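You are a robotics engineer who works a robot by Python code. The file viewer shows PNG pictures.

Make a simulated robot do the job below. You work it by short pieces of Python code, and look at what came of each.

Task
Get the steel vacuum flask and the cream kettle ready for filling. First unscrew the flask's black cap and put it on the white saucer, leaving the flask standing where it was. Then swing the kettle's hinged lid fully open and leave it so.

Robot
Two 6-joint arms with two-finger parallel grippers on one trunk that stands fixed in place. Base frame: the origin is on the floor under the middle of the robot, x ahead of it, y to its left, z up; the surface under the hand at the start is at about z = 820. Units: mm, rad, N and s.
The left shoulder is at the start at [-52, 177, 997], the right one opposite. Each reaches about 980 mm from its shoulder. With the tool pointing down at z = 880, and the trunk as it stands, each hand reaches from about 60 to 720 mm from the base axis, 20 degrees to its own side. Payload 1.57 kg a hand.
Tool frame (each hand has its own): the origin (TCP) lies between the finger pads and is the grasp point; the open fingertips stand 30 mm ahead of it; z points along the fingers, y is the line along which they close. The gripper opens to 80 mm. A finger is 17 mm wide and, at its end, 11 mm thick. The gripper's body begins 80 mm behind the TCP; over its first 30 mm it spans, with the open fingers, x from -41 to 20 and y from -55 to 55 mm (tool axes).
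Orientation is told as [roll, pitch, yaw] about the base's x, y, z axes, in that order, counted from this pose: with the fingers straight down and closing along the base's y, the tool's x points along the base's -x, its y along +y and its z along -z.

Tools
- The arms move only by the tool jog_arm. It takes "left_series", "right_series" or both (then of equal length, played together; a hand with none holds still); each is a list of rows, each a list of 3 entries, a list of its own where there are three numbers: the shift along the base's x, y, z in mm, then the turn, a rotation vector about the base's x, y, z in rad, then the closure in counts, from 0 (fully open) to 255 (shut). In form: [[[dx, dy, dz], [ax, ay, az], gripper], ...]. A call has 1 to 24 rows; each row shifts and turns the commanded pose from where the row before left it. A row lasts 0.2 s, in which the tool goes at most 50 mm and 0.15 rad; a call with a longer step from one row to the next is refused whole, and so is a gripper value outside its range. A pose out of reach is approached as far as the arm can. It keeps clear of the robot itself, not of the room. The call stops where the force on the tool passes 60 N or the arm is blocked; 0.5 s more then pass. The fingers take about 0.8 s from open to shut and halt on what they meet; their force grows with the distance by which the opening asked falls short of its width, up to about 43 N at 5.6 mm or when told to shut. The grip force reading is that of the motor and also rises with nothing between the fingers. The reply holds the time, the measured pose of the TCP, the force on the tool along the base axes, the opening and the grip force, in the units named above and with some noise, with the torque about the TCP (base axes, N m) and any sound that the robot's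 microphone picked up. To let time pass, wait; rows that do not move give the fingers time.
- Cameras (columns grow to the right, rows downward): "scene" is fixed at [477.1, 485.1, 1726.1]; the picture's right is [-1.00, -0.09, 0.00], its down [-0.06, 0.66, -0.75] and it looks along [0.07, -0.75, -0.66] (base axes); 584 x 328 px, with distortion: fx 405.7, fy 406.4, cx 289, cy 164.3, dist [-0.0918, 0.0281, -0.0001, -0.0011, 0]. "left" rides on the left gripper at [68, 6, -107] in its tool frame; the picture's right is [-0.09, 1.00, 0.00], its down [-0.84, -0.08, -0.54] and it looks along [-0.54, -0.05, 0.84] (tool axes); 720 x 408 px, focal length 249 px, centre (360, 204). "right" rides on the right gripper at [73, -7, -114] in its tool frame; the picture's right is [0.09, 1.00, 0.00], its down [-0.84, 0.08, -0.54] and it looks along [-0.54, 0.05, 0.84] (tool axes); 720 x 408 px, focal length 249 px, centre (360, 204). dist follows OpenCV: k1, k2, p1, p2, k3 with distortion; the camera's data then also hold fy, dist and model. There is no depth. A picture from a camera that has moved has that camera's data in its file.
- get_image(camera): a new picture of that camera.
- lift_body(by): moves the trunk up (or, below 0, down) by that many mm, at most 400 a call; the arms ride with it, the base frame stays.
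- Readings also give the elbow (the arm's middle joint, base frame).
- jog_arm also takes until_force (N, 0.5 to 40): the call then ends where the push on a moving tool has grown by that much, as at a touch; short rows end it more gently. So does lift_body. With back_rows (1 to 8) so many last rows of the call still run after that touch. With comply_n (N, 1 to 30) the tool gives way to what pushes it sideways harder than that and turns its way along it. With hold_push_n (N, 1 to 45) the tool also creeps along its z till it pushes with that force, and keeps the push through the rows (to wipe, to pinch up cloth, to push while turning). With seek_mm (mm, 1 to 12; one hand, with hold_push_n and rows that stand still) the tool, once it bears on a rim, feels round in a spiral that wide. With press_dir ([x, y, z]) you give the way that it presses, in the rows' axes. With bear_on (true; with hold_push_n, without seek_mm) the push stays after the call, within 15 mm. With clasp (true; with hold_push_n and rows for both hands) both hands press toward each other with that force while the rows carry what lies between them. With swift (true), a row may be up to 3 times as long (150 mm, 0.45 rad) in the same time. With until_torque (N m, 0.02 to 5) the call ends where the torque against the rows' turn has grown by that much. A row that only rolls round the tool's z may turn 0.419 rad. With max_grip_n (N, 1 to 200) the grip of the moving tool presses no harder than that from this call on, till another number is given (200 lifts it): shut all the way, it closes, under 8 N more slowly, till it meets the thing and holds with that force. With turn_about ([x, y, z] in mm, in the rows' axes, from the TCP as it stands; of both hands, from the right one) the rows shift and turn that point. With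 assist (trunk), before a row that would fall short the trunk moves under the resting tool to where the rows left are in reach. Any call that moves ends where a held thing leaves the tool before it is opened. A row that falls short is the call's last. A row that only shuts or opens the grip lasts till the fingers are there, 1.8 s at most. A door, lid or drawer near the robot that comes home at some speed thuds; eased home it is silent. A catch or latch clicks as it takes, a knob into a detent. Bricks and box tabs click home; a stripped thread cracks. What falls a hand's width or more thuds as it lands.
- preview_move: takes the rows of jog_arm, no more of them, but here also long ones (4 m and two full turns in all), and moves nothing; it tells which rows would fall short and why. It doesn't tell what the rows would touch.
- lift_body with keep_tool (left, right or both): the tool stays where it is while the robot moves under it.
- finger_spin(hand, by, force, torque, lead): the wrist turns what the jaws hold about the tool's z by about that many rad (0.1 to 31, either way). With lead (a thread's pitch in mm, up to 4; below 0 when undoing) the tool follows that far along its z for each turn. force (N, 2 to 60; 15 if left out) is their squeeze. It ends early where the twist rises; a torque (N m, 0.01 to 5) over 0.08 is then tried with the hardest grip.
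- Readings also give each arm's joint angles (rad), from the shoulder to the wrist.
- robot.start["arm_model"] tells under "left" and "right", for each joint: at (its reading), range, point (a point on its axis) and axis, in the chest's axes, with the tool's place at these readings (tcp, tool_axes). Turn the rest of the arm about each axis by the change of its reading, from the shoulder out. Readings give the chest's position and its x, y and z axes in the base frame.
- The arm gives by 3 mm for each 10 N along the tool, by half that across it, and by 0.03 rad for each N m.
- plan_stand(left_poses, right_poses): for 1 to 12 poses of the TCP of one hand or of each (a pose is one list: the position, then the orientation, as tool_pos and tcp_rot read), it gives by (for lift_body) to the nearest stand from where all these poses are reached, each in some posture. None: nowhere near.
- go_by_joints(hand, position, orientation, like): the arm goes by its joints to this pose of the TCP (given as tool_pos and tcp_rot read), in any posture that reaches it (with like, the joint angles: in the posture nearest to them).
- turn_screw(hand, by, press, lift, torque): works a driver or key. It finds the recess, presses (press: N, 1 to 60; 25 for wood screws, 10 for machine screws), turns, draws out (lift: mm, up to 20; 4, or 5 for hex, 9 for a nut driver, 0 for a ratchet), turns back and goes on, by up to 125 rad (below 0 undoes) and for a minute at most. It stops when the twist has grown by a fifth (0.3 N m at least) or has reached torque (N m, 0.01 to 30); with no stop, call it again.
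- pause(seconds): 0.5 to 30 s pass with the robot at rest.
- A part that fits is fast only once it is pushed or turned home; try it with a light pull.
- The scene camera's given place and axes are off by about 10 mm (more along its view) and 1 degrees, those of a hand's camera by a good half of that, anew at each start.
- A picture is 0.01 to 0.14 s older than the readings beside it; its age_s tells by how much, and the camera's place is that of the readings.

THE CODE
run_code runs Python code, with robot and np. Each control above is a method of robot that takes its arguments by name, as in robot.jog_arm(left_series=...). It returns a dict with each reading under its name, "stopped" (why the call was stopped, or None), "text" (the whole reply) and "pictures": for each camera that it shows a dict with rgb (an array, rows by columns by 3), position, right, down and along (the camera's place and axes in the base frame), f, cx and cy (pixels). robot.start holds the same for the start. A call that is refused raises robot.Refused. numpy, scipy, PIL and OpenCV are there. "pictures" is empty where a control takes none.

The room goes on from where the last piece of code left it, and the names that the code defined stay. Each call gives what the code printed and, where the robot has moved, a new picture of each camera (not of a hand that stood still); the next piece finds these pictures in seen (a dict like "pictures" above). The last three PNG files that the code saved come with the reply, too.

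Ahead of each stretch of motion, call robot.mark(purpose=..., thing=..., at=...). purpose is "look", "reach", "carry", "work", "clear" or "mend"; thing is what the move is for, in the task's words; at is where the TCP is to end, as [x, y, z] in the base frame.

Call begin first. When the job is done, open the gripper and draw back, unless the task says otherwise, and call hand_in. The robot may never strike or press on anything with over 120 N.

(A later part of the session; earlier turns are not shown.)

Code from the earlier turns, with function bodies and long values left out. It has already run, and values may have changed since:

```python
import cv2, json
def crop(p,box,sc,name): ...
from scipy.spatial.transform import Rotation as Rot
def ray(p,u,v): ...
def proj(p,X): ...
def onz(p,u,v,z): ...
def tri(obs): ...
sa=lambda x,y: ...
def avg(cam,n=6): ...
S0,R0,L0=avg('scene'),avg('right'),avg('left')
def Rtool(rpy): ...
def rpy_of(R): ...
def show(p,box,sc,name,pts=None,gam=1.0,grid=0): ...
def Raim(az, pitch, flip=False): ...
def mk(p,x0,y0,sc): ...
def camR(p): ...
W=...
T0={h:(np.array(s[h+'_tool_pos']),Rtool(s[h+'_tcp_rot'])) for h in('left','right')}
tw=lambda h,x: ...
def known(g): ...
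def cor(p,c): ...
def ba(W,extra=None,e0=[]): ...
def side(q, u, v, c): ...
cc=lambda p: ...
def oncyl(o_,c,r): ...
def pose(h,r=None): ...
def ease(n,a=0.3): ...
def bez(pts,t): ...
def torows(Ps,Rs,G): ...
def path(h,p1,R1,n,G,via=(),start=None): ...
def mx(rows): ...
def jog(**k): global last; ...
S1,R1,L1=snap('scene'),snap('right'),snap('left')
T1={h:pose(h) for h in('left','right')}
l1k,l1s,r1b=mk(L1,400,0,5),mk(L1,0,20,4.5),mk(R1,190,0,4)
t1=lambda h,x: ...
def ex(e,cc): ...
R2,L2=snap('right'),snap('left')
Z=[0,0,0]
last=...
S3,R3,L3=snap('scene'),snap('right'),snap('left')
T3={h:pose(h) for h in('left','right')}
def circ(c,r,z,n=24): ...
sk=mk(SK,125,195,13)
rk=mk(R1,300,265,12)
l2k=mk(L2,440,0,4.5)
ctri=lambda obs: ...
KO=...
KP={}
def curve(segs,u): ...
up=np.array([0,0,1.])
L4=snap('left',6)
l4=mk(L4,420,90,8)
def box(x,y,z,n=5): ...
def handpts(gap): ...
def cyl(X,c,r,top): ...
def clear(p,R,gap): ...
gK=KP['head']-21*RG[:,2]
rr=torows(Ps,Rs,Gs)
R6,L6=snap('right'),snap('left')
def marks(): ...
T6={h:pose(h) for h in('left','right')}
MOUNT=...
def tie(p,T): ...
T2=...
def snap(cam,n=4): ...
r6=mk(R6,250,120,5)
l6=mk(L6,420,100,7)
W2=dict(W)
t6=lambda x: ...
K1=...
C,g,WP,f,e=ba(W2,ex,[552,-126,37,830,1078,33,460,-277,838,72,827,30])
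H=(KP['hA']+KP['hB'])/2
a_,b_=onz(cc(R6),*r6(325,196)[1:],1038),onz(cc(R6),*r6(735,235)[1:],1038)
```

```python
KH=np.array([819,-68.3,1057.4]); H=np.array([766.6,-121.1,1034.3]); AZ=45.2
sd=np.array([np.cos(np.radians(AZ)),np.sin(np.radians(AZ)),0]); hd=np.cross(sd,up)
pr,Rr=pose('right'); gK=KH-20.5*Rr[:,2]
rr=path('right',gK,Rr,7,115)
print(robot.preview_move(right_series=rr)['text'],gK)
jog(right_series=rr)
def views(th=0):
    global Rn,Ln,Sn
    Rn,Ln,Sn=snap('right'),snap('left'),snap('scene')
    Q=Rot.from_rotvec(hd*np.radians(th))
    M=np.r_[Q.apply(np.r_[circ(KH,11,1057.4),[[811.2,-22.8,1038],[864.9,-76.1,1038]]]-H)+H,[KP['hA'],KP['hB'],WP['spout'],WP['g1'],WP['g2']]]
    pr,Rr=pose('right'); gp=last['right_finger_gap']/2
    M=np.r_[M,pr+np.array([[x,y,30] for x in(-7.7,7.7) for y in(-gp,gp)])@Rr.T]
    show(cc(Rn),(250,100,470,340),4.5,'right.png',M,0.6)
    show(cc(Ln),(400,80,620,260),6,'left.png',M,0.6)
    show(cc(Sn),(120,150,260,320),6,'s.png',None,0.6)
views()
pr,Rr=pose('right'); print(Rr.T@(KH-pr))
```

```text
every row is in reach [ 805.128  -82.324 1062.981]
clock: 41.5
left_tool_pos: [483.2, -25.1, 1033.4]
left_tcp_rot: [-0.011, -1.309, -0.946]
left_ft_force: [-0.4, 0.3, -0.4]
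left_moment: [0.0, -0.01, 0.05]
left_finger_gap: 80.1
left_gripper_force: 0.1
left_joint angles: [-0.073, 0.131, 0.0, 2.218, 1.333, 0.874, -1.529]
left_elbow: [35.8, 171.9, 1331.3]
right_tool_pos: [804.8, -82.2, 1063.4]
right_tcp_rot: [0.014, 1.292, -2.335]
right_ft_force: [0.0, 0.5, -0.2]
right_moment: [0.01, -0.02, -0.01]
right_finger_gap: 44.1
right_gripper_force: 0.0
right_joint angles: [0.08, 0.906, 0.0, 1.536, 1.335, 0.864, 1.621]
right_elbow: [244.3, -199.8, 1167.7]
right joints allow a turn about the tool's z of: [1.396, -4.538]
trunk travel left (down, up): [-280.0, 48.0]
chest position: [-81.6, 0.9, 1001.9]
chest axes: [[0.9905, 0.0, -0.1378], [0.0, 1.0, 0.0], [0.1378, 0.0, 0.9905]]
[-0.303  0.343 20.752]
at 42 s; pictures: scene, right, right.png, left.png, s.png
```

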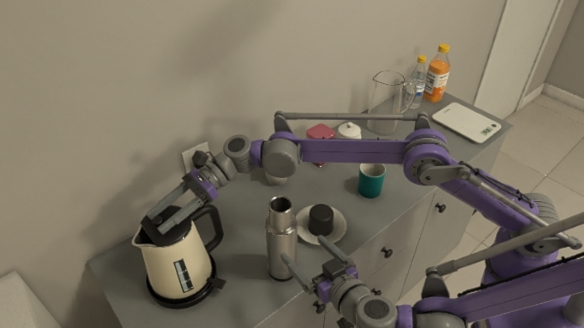

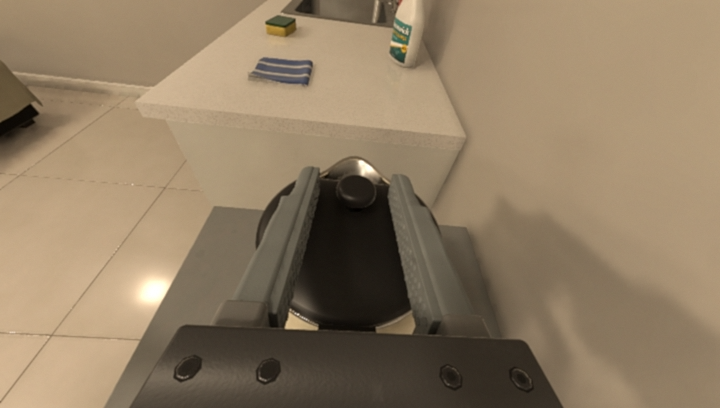

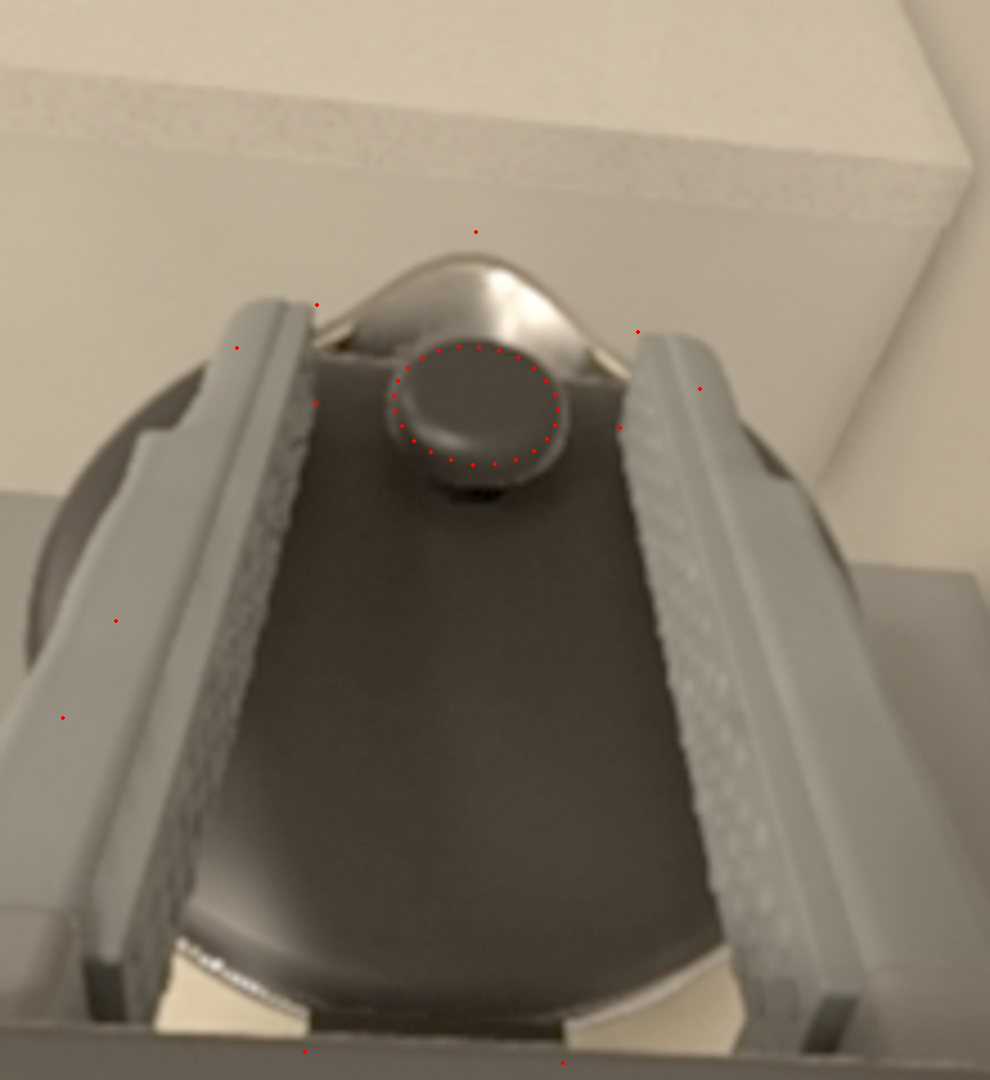

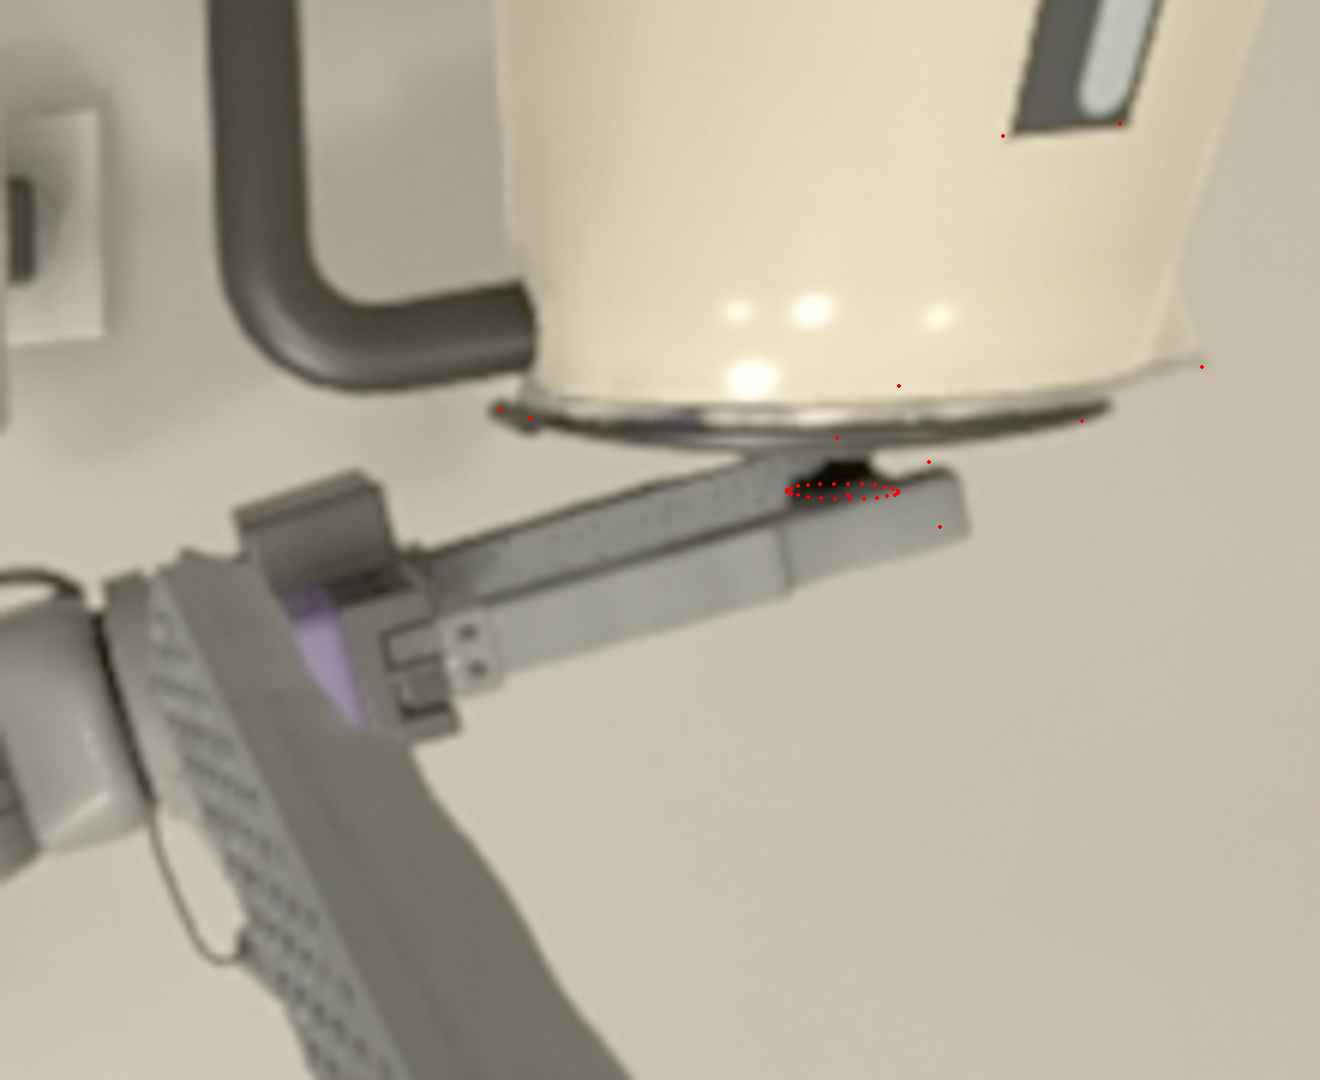

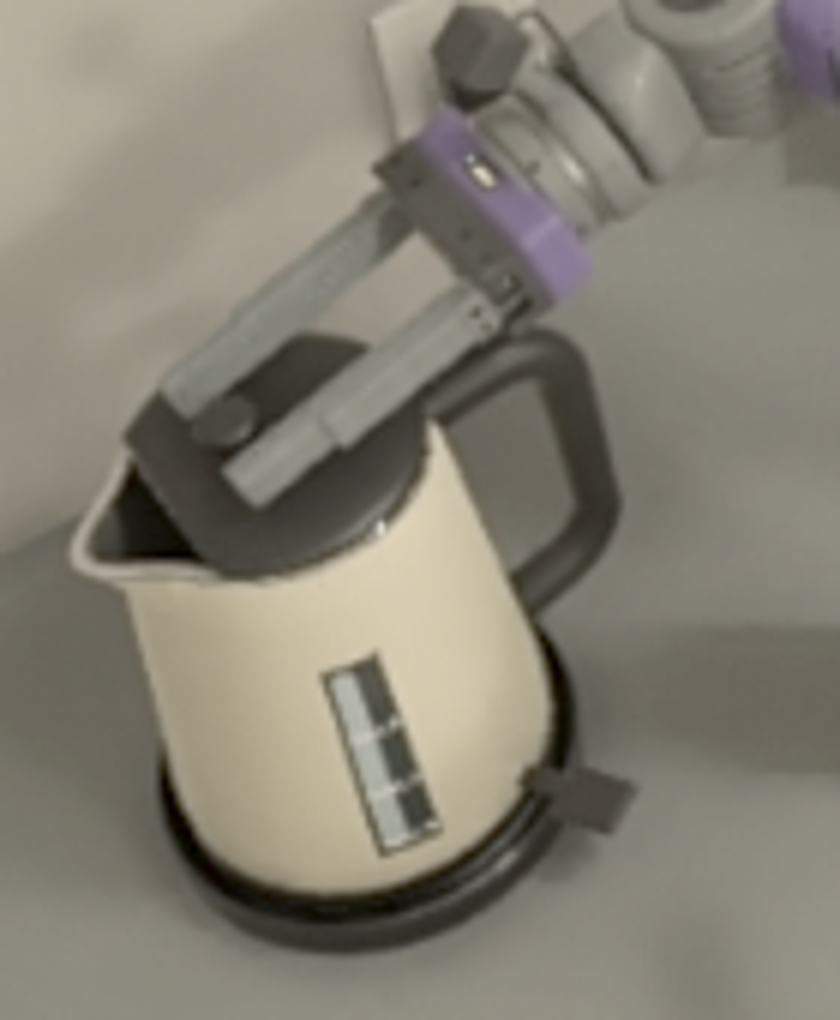

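```python
LREF=Ln
robot.mark(purpose="work",thing="swing the kettle's hinged lid open",at=[725,-163,1099])
jog(right_series=[[Z,Z,255]],max_grip_n=8)
pg,Rg=pose('right'); kt=Rg.T@(KH-pg)
def arcpose(th):
    R=Rot.from_rotvec(hd*np.radians(0.22*th)).as_matrix()@Rg
    return H+Rot.from_rotvec(hd*np.radians(th)).apply(KH-H)-R@kt,R
def arc(ths):
    A=[arcpose(t) for t in ths]; return torows([a[0] for a in A],[a[1] for a in A],255)
print(robot.preview_move(right_series=arc(np.arange(0,121,5)))['text'])
if 18<last['right_finger_gap']<27:
    jog(right_series=arc([0,2,5,9,14,20,26,32,37,40]),until_force=8)
    views(40)
```

```text
clock: 43.5
left_tool_pos: [483.1, -25.1, 1033.4]
left_tcp_rot: [-0.011, -1.309, -0.946]
left_ft_force: [0.7, 0.4, -0.4]
left_mean force: [-0.16, -0.05, 0.11]
left_moment: [0.04, 0.0, 0.04]
left_finger_gap: 80.1
left_gripper_force: 0.0
left_joint angles: [-0.073, 0.131, 0.0, 2.218, 1.333, 0.874, -1.529]
left_elbow: [35.8, 171.9, 1331.3]
right_tool_pos: [805.2, -81.9, 1064.0]
right_tcp_rot: [0.014, 1.292, -2.335]
right_ft_force: [0.2, 0.4, -1.3]
right_mean force: [0.0, -0.24, -0.16]
right_moment: [-0.02, -0.01, 0.01]
right_finger_gap: 23.1
right_gripper_force: 10.1
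right_joint angles: [0.082, 0.906, 0.0, 1.536, 1.335, 0.866, 1.621]
right_elbow: [244.9, -199.6, 1171.7]
right joints allow a turn about the tool's z of: [1.396, -4.538]
trunk travel left (down, up): [-280.0, 48.0]
chest position: [-81.7, 0.9, 1001.9]
chest axes: [[0.9905, 0.0, -0.1377], [0.0, 1.0, 0.0], [0.1377, 0.0, 0.9905]]
every row is in reach
clock: 46.2
left_tool_pos: [483.1, -25.0, 1033.4]
left_tcp_rot: [-0.011, -1.309, -0.946]
left_ft_force: [0.2, -0.2, -0.3]
left_moment: [0.03, 0.02, -0.02]
left_finger_gap: 80.1
left_gripper_force: 0.1
left_joint angles: [-0.073, 0.131, 0.0, 2.218, 1.333, 0.874, -1.529]
left_elbow: [35.8, 171.9, 1331.3]
right_tool_pos: [780.8, -102.9, 1103.2]
right_tcp_rot: [0.052, 1.445, -2.301]
right_ft_force: [0.9, 0.5, 1.7]
right_moment: [0.02, -0.04, -0.03]
right_finger_gap: 23.1
right_gripper_force: 10.0
right_joint angles: [0.126, 0.792, 0.0, 1.621, 1.536, 0.908, 1.487]
right_elbow: [220.8, -207.9, 1201.8]
right joints allow a turn about the tool's z of: [1.396, -4.363]
trunk travel left (down, up): [-280.0, 48.0]
chest position: [-81.7, 1.0, 1001.9]
chest axes: [[0.9905, 0.0, -0.1377], [0.0, 1.0, -0.0001], [0.1377, 0.0001, 0.9905]]
at 46 s; pictures: scene, right, right.png, left.png, s.png
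```

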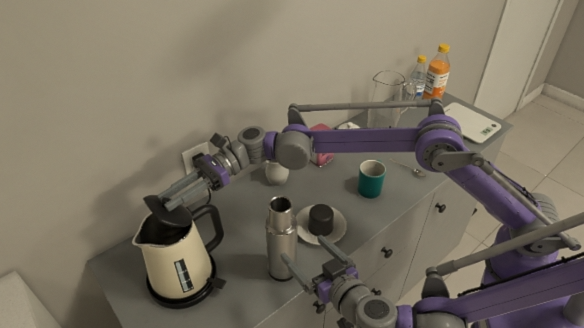

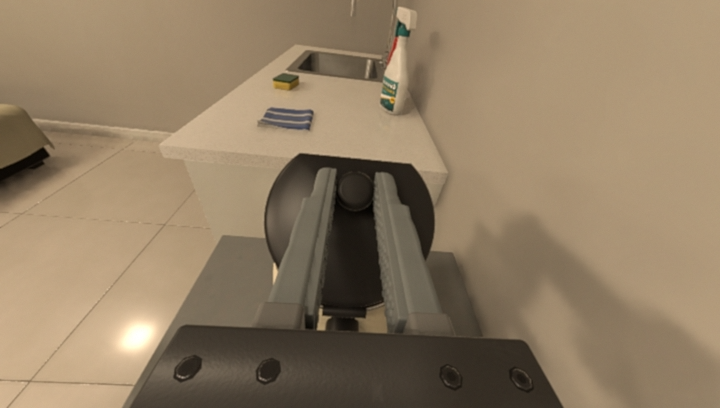

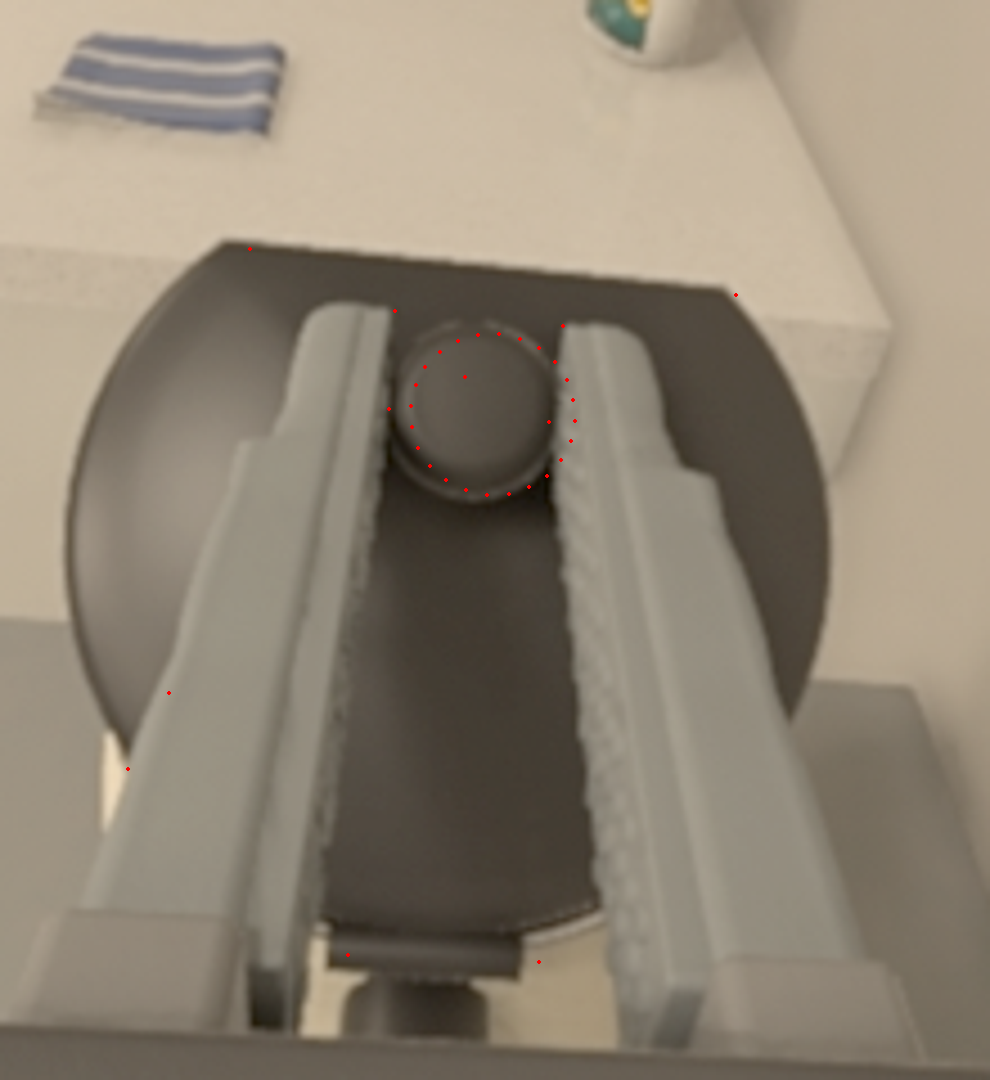

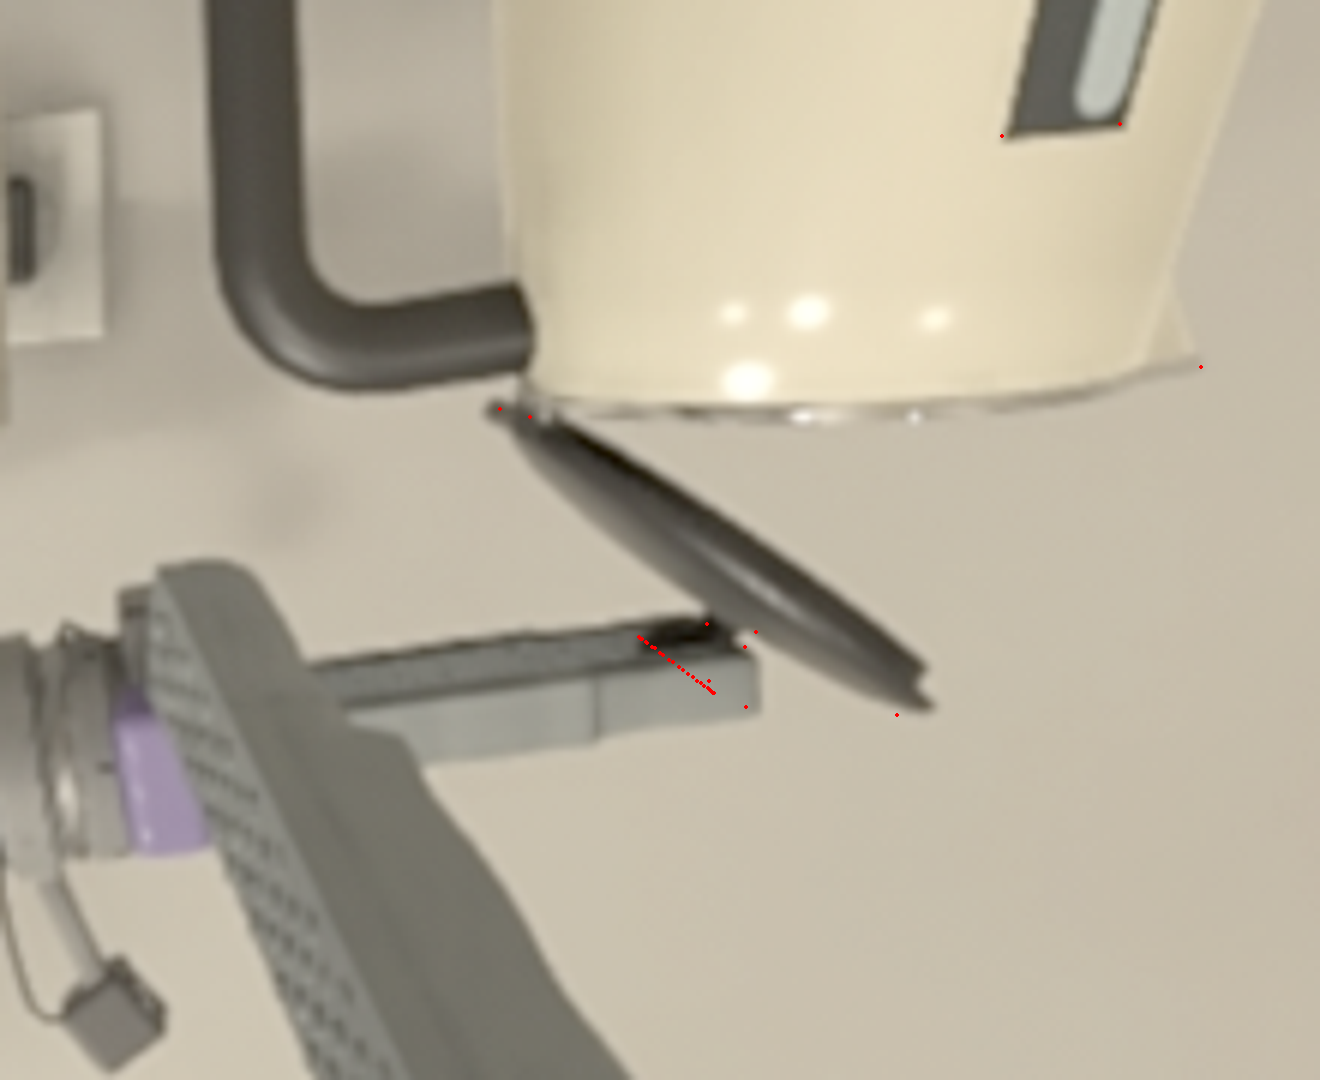

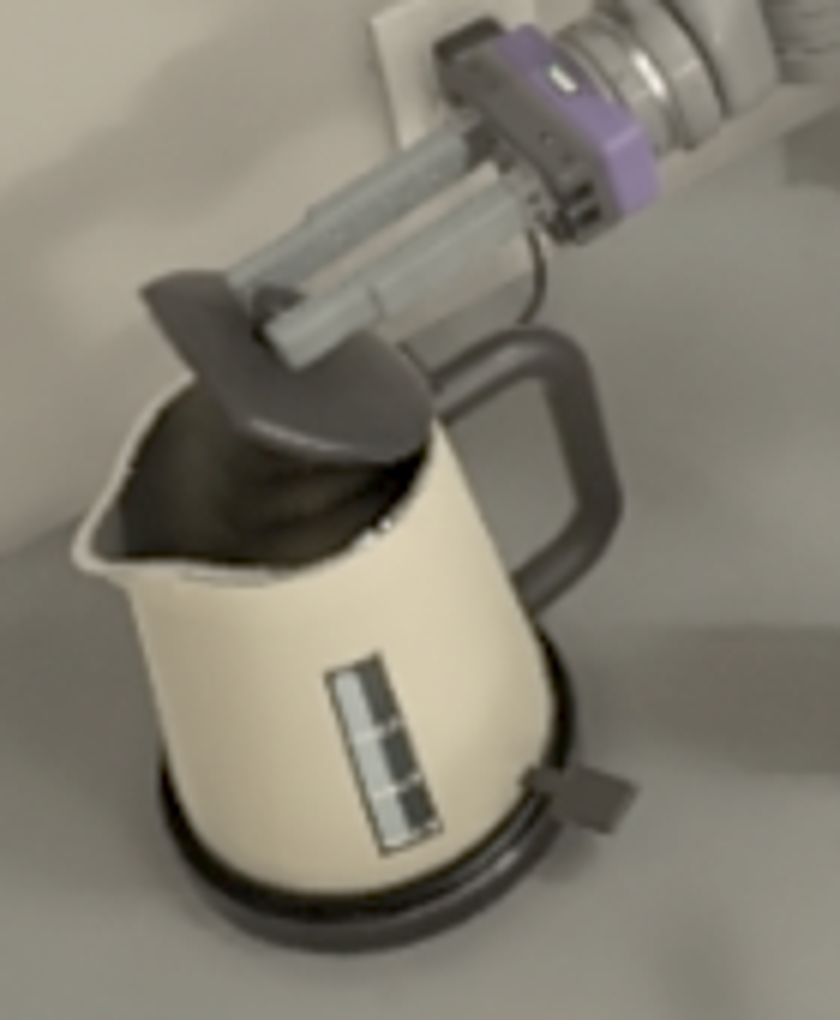

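```python
def kshift(p):
    out=[]
    for x0,y0,x1,y1 in((428,100,470,150),(555,70,600,110),(428,5,490,50)):
        a=cv2.cvtColor(LREF['rgb'],cv2.COLOR_RGB2GRAY).astype(np.float32); b=cv2.cvtColor(p['rgb'],cv2.COLOR_RGB2GRAY).astype(np.float32)
        w=np.array([[1,0,x0],[0,1,y0]],np.float32)
        _,w=cv2.findTransformECC(a[y0:y1,x0:x1],b,w,cv2.MOTION_TRANSLATION); out.append(w[:,2]-[x0,y0])
    return np.array(out).round(2)
def lidang():
    p,R=pose('right'); k=p+R@kt-H
    return np.degrees(np.arctan2(k[2],k@sd)-np.arctan2((KH-H)[2],(KH-H)@sd)),np.hypot(k[2],k@sd)-np.linalg.norm(KH-H),k@hd
print(lidang(),kshift(Ln))
rr=arc([40,43,47,51,55,59,63,67,71,75,79,82,85])
for r_ in rr[:4]: r_[0]=(np.array(r_[0])+0.3*hd).tolist()
jog(right_series=rr,until_force=2.5)
views(lidang()[0]); print(lidang(),kshift(Ln))
```

```text
(np.float64(39.35237986832693), np.float64(0.36204540716836675), np.float64(-2.4616203992707306)) [[-0.53 -0.15]
 [-0.61  0.33]
 [-0.32  0.3 ]]
clock: 47.6
left_tool_pos: [483.0, -24.9, 1033.5]
left_tcp_rot: [-0.011, -1.309, -0.946]
left_ft_force: [0.1, -0.9, 0.5]
left_moment: [0.0, -0.01, -0.04]
left_finger_gap: 80.1
left_gripper_force: 0.1
left_joint angles: [-0.073, 0.131, 0.0, 2.218, 1.333, 0.874, -1.529]
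left_elbow: [35.8, 171.9, 1331.3]
right_tool_pos: [774.3, -112.5, 1108.4]
right_tcp_rot: [-0.02, 1.487, -2.37]
right_ft_force: [-0.2, 1.5, 1.5]
right_moment: [0.04, 0.0, 0.05]
right_finger_gap: 23.1
right_gripper_force: 10.6
right_joint angles: [0.143, 0.775, 0.0, 1.649, 1.588, 0.934, 1.464]
right_elbow: [215.7, -212.2, 1208.5]
right joints allow a turn about the tool's z of: [1.396, -4.363]
trunk travel left (down, up): [-280.0, 48.0]
chest position: [-81.8, 1.2, 1001.9]
chest axes: [[0.9905, 0.0, -0.1375], [0.0, 1.0, -0.0003], [0.1375, 0.0003, 0.9905]]
stopped in row 4 (right hand): the force on the tool changed by as much as was asked; the commanded pose now lies on the row's line, as far along as the tool got
(np.float64(48.72569319128973), np.float64(0.2538062632331304), np.float64(-0.38829191598793084)) [[-0.53 -0.3 ]
 [-0.83  0.19]
 [-0.35  0.25]]
at 48 s; pictures: scene, right, right.png, left.png, s.png
```

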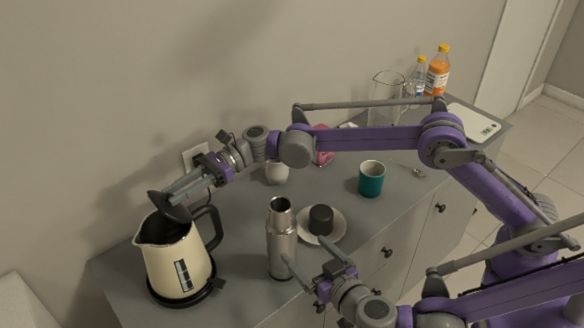

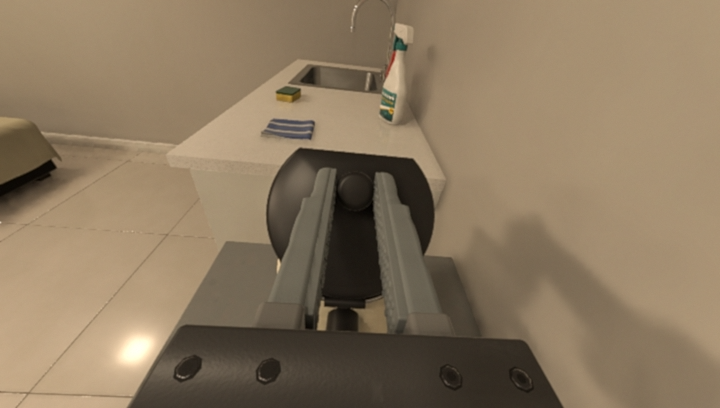

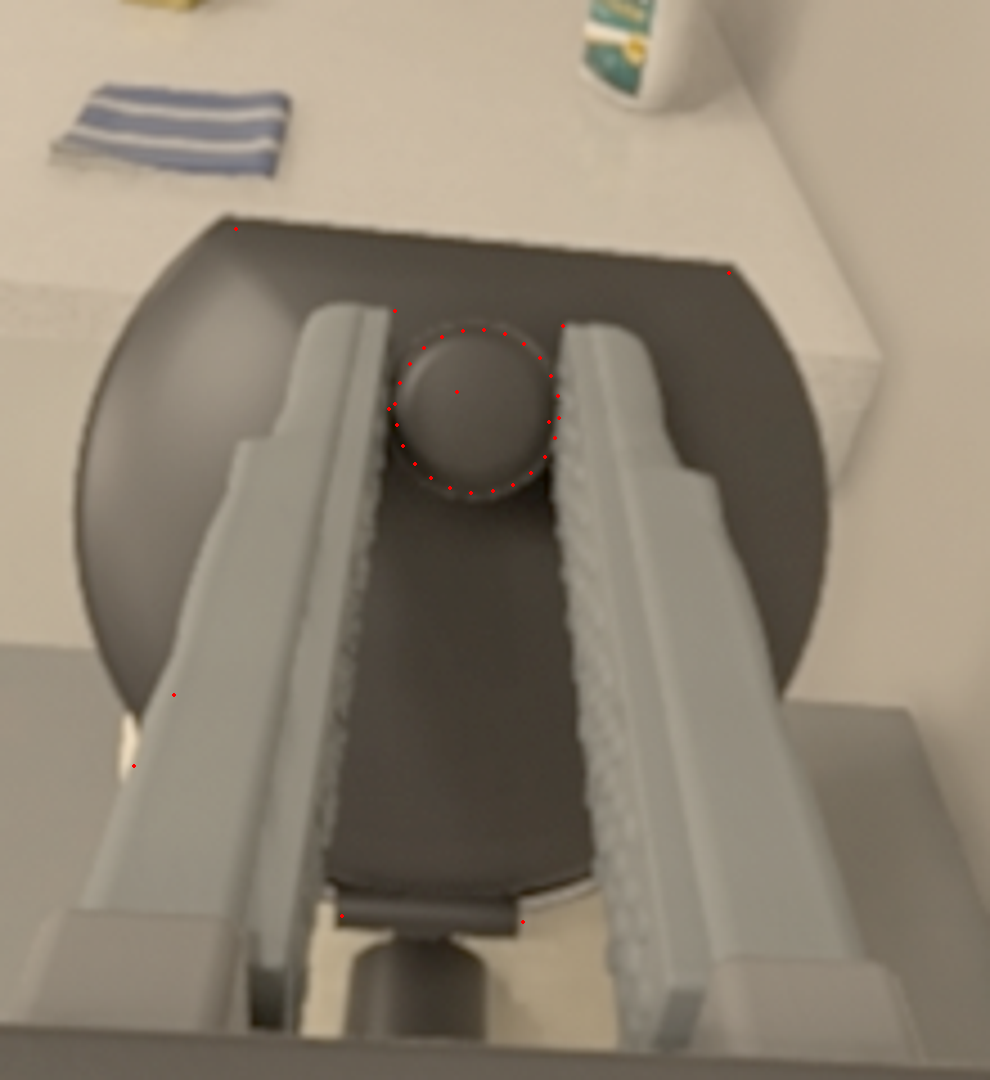

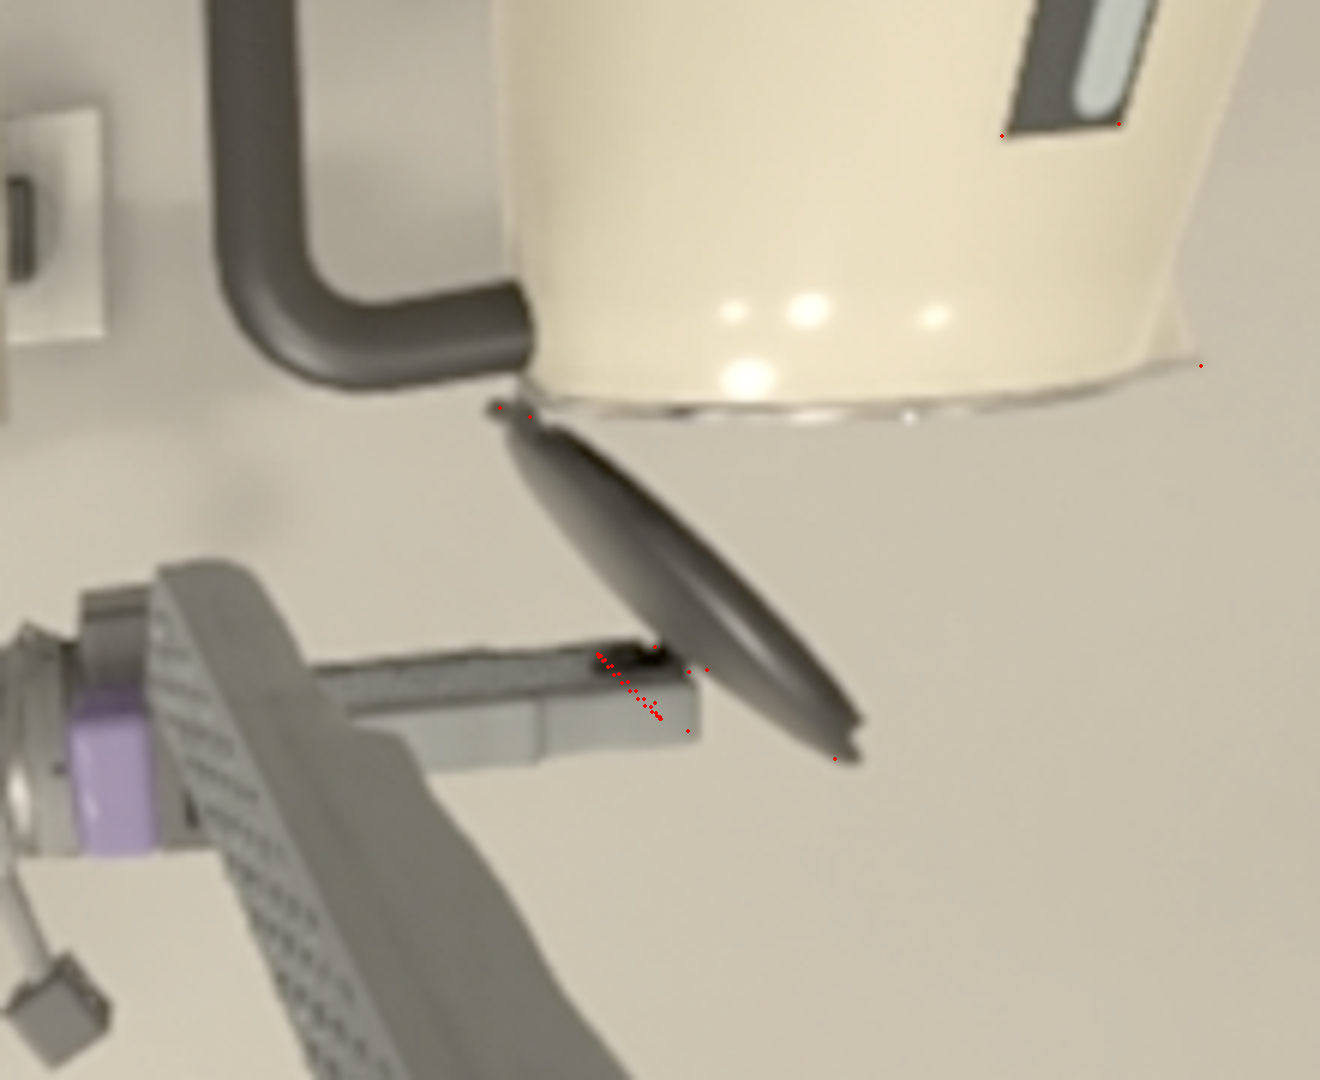

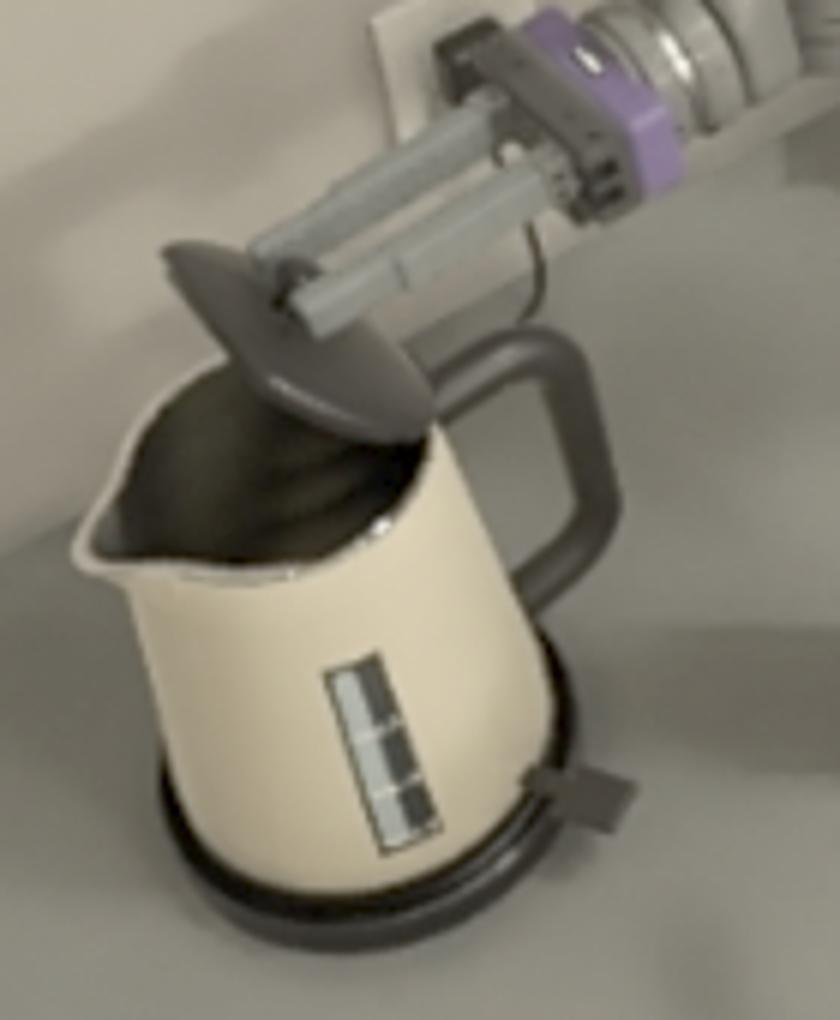

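```python
rr=arc([49,52,57,63,69,75,81,85,88])
for r_ in rr[:3]: r_[0][2]+=0.1
jog(right_series=rr,until_force=7)
views(lidang()[0]); print(lidang(),kshift(Ln))
```

```text
clock: 50.4
left_tool_pos: [482.8, -24.8, 1033.5]
left_tcp_rot: [-0.011, -1.309, -0.946]
left_ft_force: [0.6, -0.5, -0.4]
left_moment: [0.01, 0.02, -0.01]
left_finger_gap: 80.1
left_gripper_force: 0.1
left_joint angles: [-0.073, 0.131, 0.0, 2.218, 1.333, 0.874, -1.529]
left_elbow: [35.8, 171.9, 1331.3]
right_tool_pos: [742.1, -145.4, 1112.1]
right_tcp_rot: [3.08, 1.509, 0.733]
right_ft_force: [0.4, 1.2, 3.0]
right_moment: [0.09, -0.07, 0.02]
right_finger_gap: 23.1
right_gripper_force: 10.7
right_joint angles: [0.201, 0.716, 0.0, 1.798, 1.758, 1.014, 1.368]
right_elbow: [202.0, -220.5, 1223.7]
right joints allow a turn about the tool's z of: [1.571, -4.363]
trunk travel left (down, up): [-280.0, 48.0]
chest position: [-82.0, 1.2, 1001.8]
chest axes: [[0.9905, 0.0, -0.1374], [0.0, 1.0, -0.0003], [0.1374, 0.0003, 0.9905]]
stopped in row 8 (right hand): the force on the tool changed by as much as was asked; the commanded pose now lies on the row's line, as far along as the tool got
(np.float64(82.94631266290126), np.float64(1.4080990143098973), np.float64(-0.11129609796360507)) [[-1.3  -0.45]
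 [-2.1   0.7 ]
 [-0.71  0.18]]
at 50 s; pictures: scene, right, right.png, left.png, s.png
```

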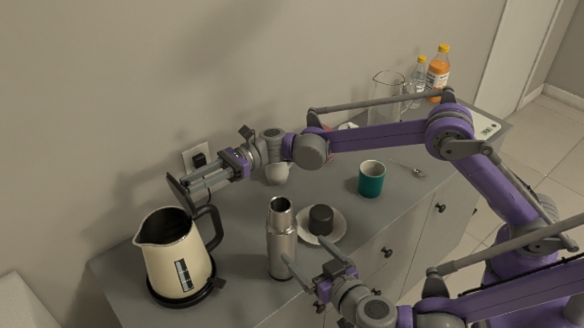

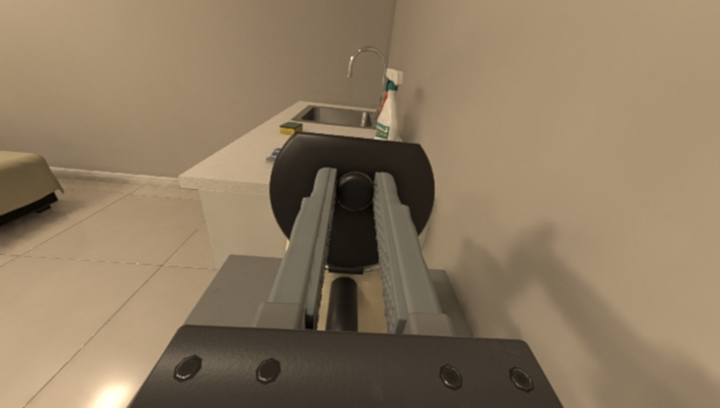

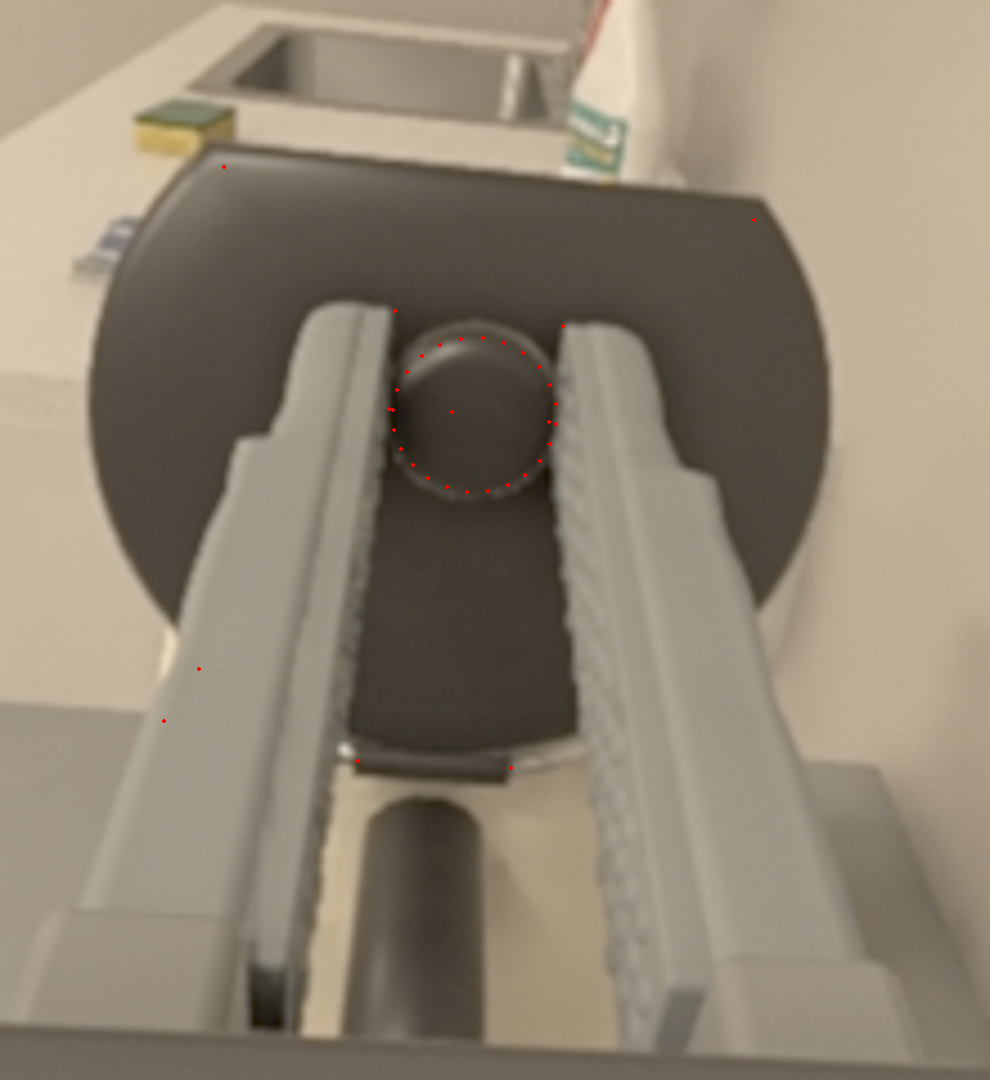

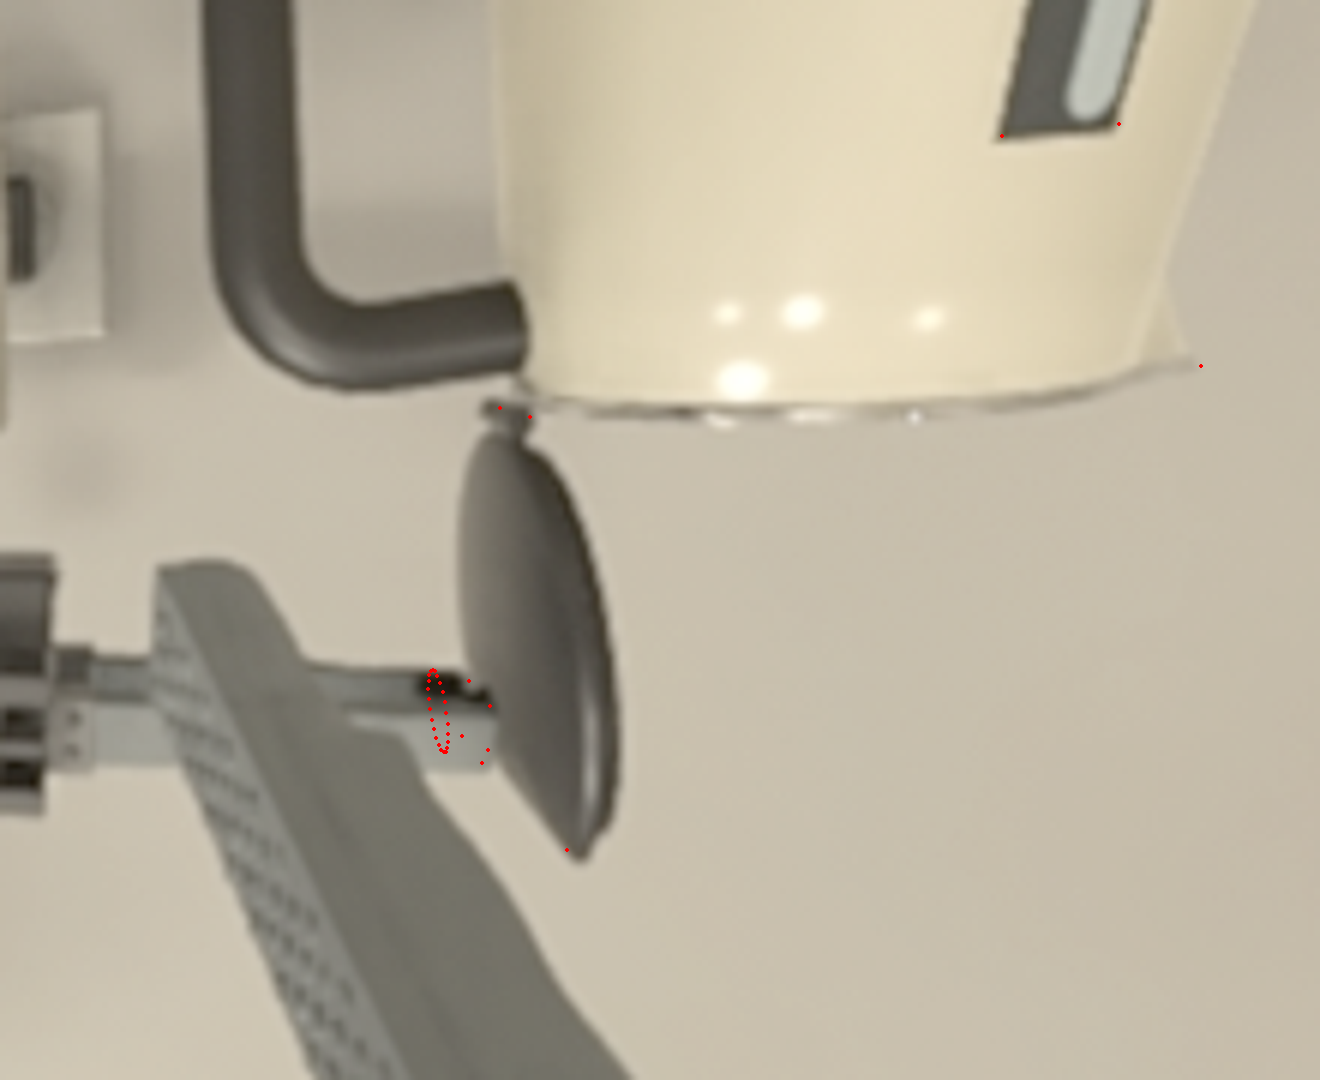

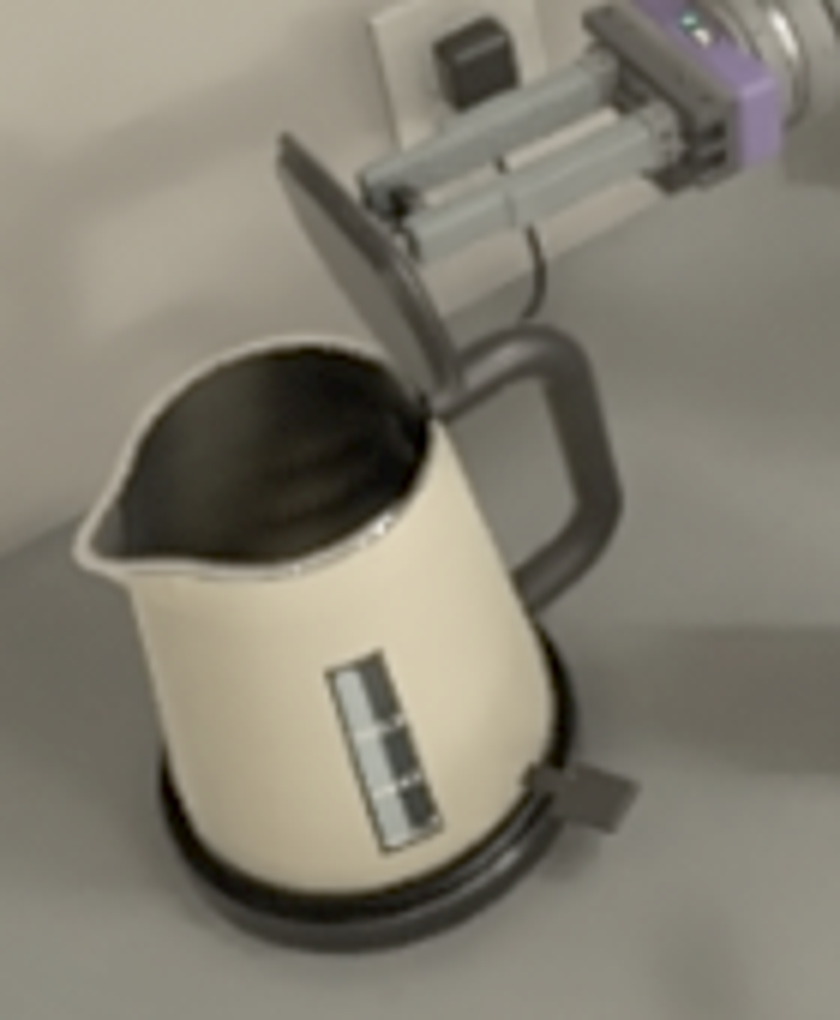

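```python
def arcb(ths,dr):
    rows=arc(ths)
    for r_,t,d in zip(rows,ths[1:],dr):
        v=Rot.from_rotvec(hd*np.radians(t)).apply(KH-H); r_[0]=(np.array(r_[0])+d*v/np.linalg.norm(v)).tolist()
    return rows
jog(right_series=arcb([83,85,88,91,93,95],[0.6,0.3,0.2,0.1,0.1]),until_force=7)
views(lidang()[0]); print(lidang(),kshift(Ln))
```

```text
clock: 52.1
left_tool_pos: [482.9, -24.9, 1033.5]
left_tcp_rot: [-0.011, -1.309, -0.946]
left_ft_force: [-0.5, 0.1, -1.3]
left_moment: [0.02, -0.01, -0.04]
left_finger_gap: 80.1
left_gripper_force: 0.0
left_joint angles: [-0.073, 0.131, 0.0, 2.218, 1.333, 0.874, -1.529]
left_elbow: [35.8, 171.9, 1331.3]
right_tool_pos: [733.3, -154.1, 1110.7]
right_tcp_rot: [3.131, 1.466, 0.785]
right_ft_force: [1.0, 1.0, 3.3]
right_moment: [0.05, -0.05, 0.02]
right_finger_gap: 23.1
right_gripper_force: 10.4
right_joint angles: [0.215, 0.712, 0.0, 1.84, 1.805, 1.037, 1.349]
right_elbow: [202.5, -223.9, 1224.9]
right joints allow a turn about the tool's z of: [1.571, -4.363]
trunk travel left (down, up): [-280.0, 48.0]
chest position: [-81.9, 1.1, 1001.8]
chest axes: [[0.9905, 0.0, -0.1375], [0.0, 1.0, -0.0002], [0.1375, 0.0002, 0.9905]]
stopped in row 5 (right hand): the force on the tool changed by as much as was asked; the commanded pose now lies on the row's line, as far along as the tool got
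(np.float64(91.58196903458467), np.float64(4.021982750775095), np.float64(-0.24699220115291837)) [[-5.49 -0.73]
 [-8.61  4.73]
 [-2.4   0.06]]
at 52 s; pictures: scene, right, right.png, left.png, s.png
```

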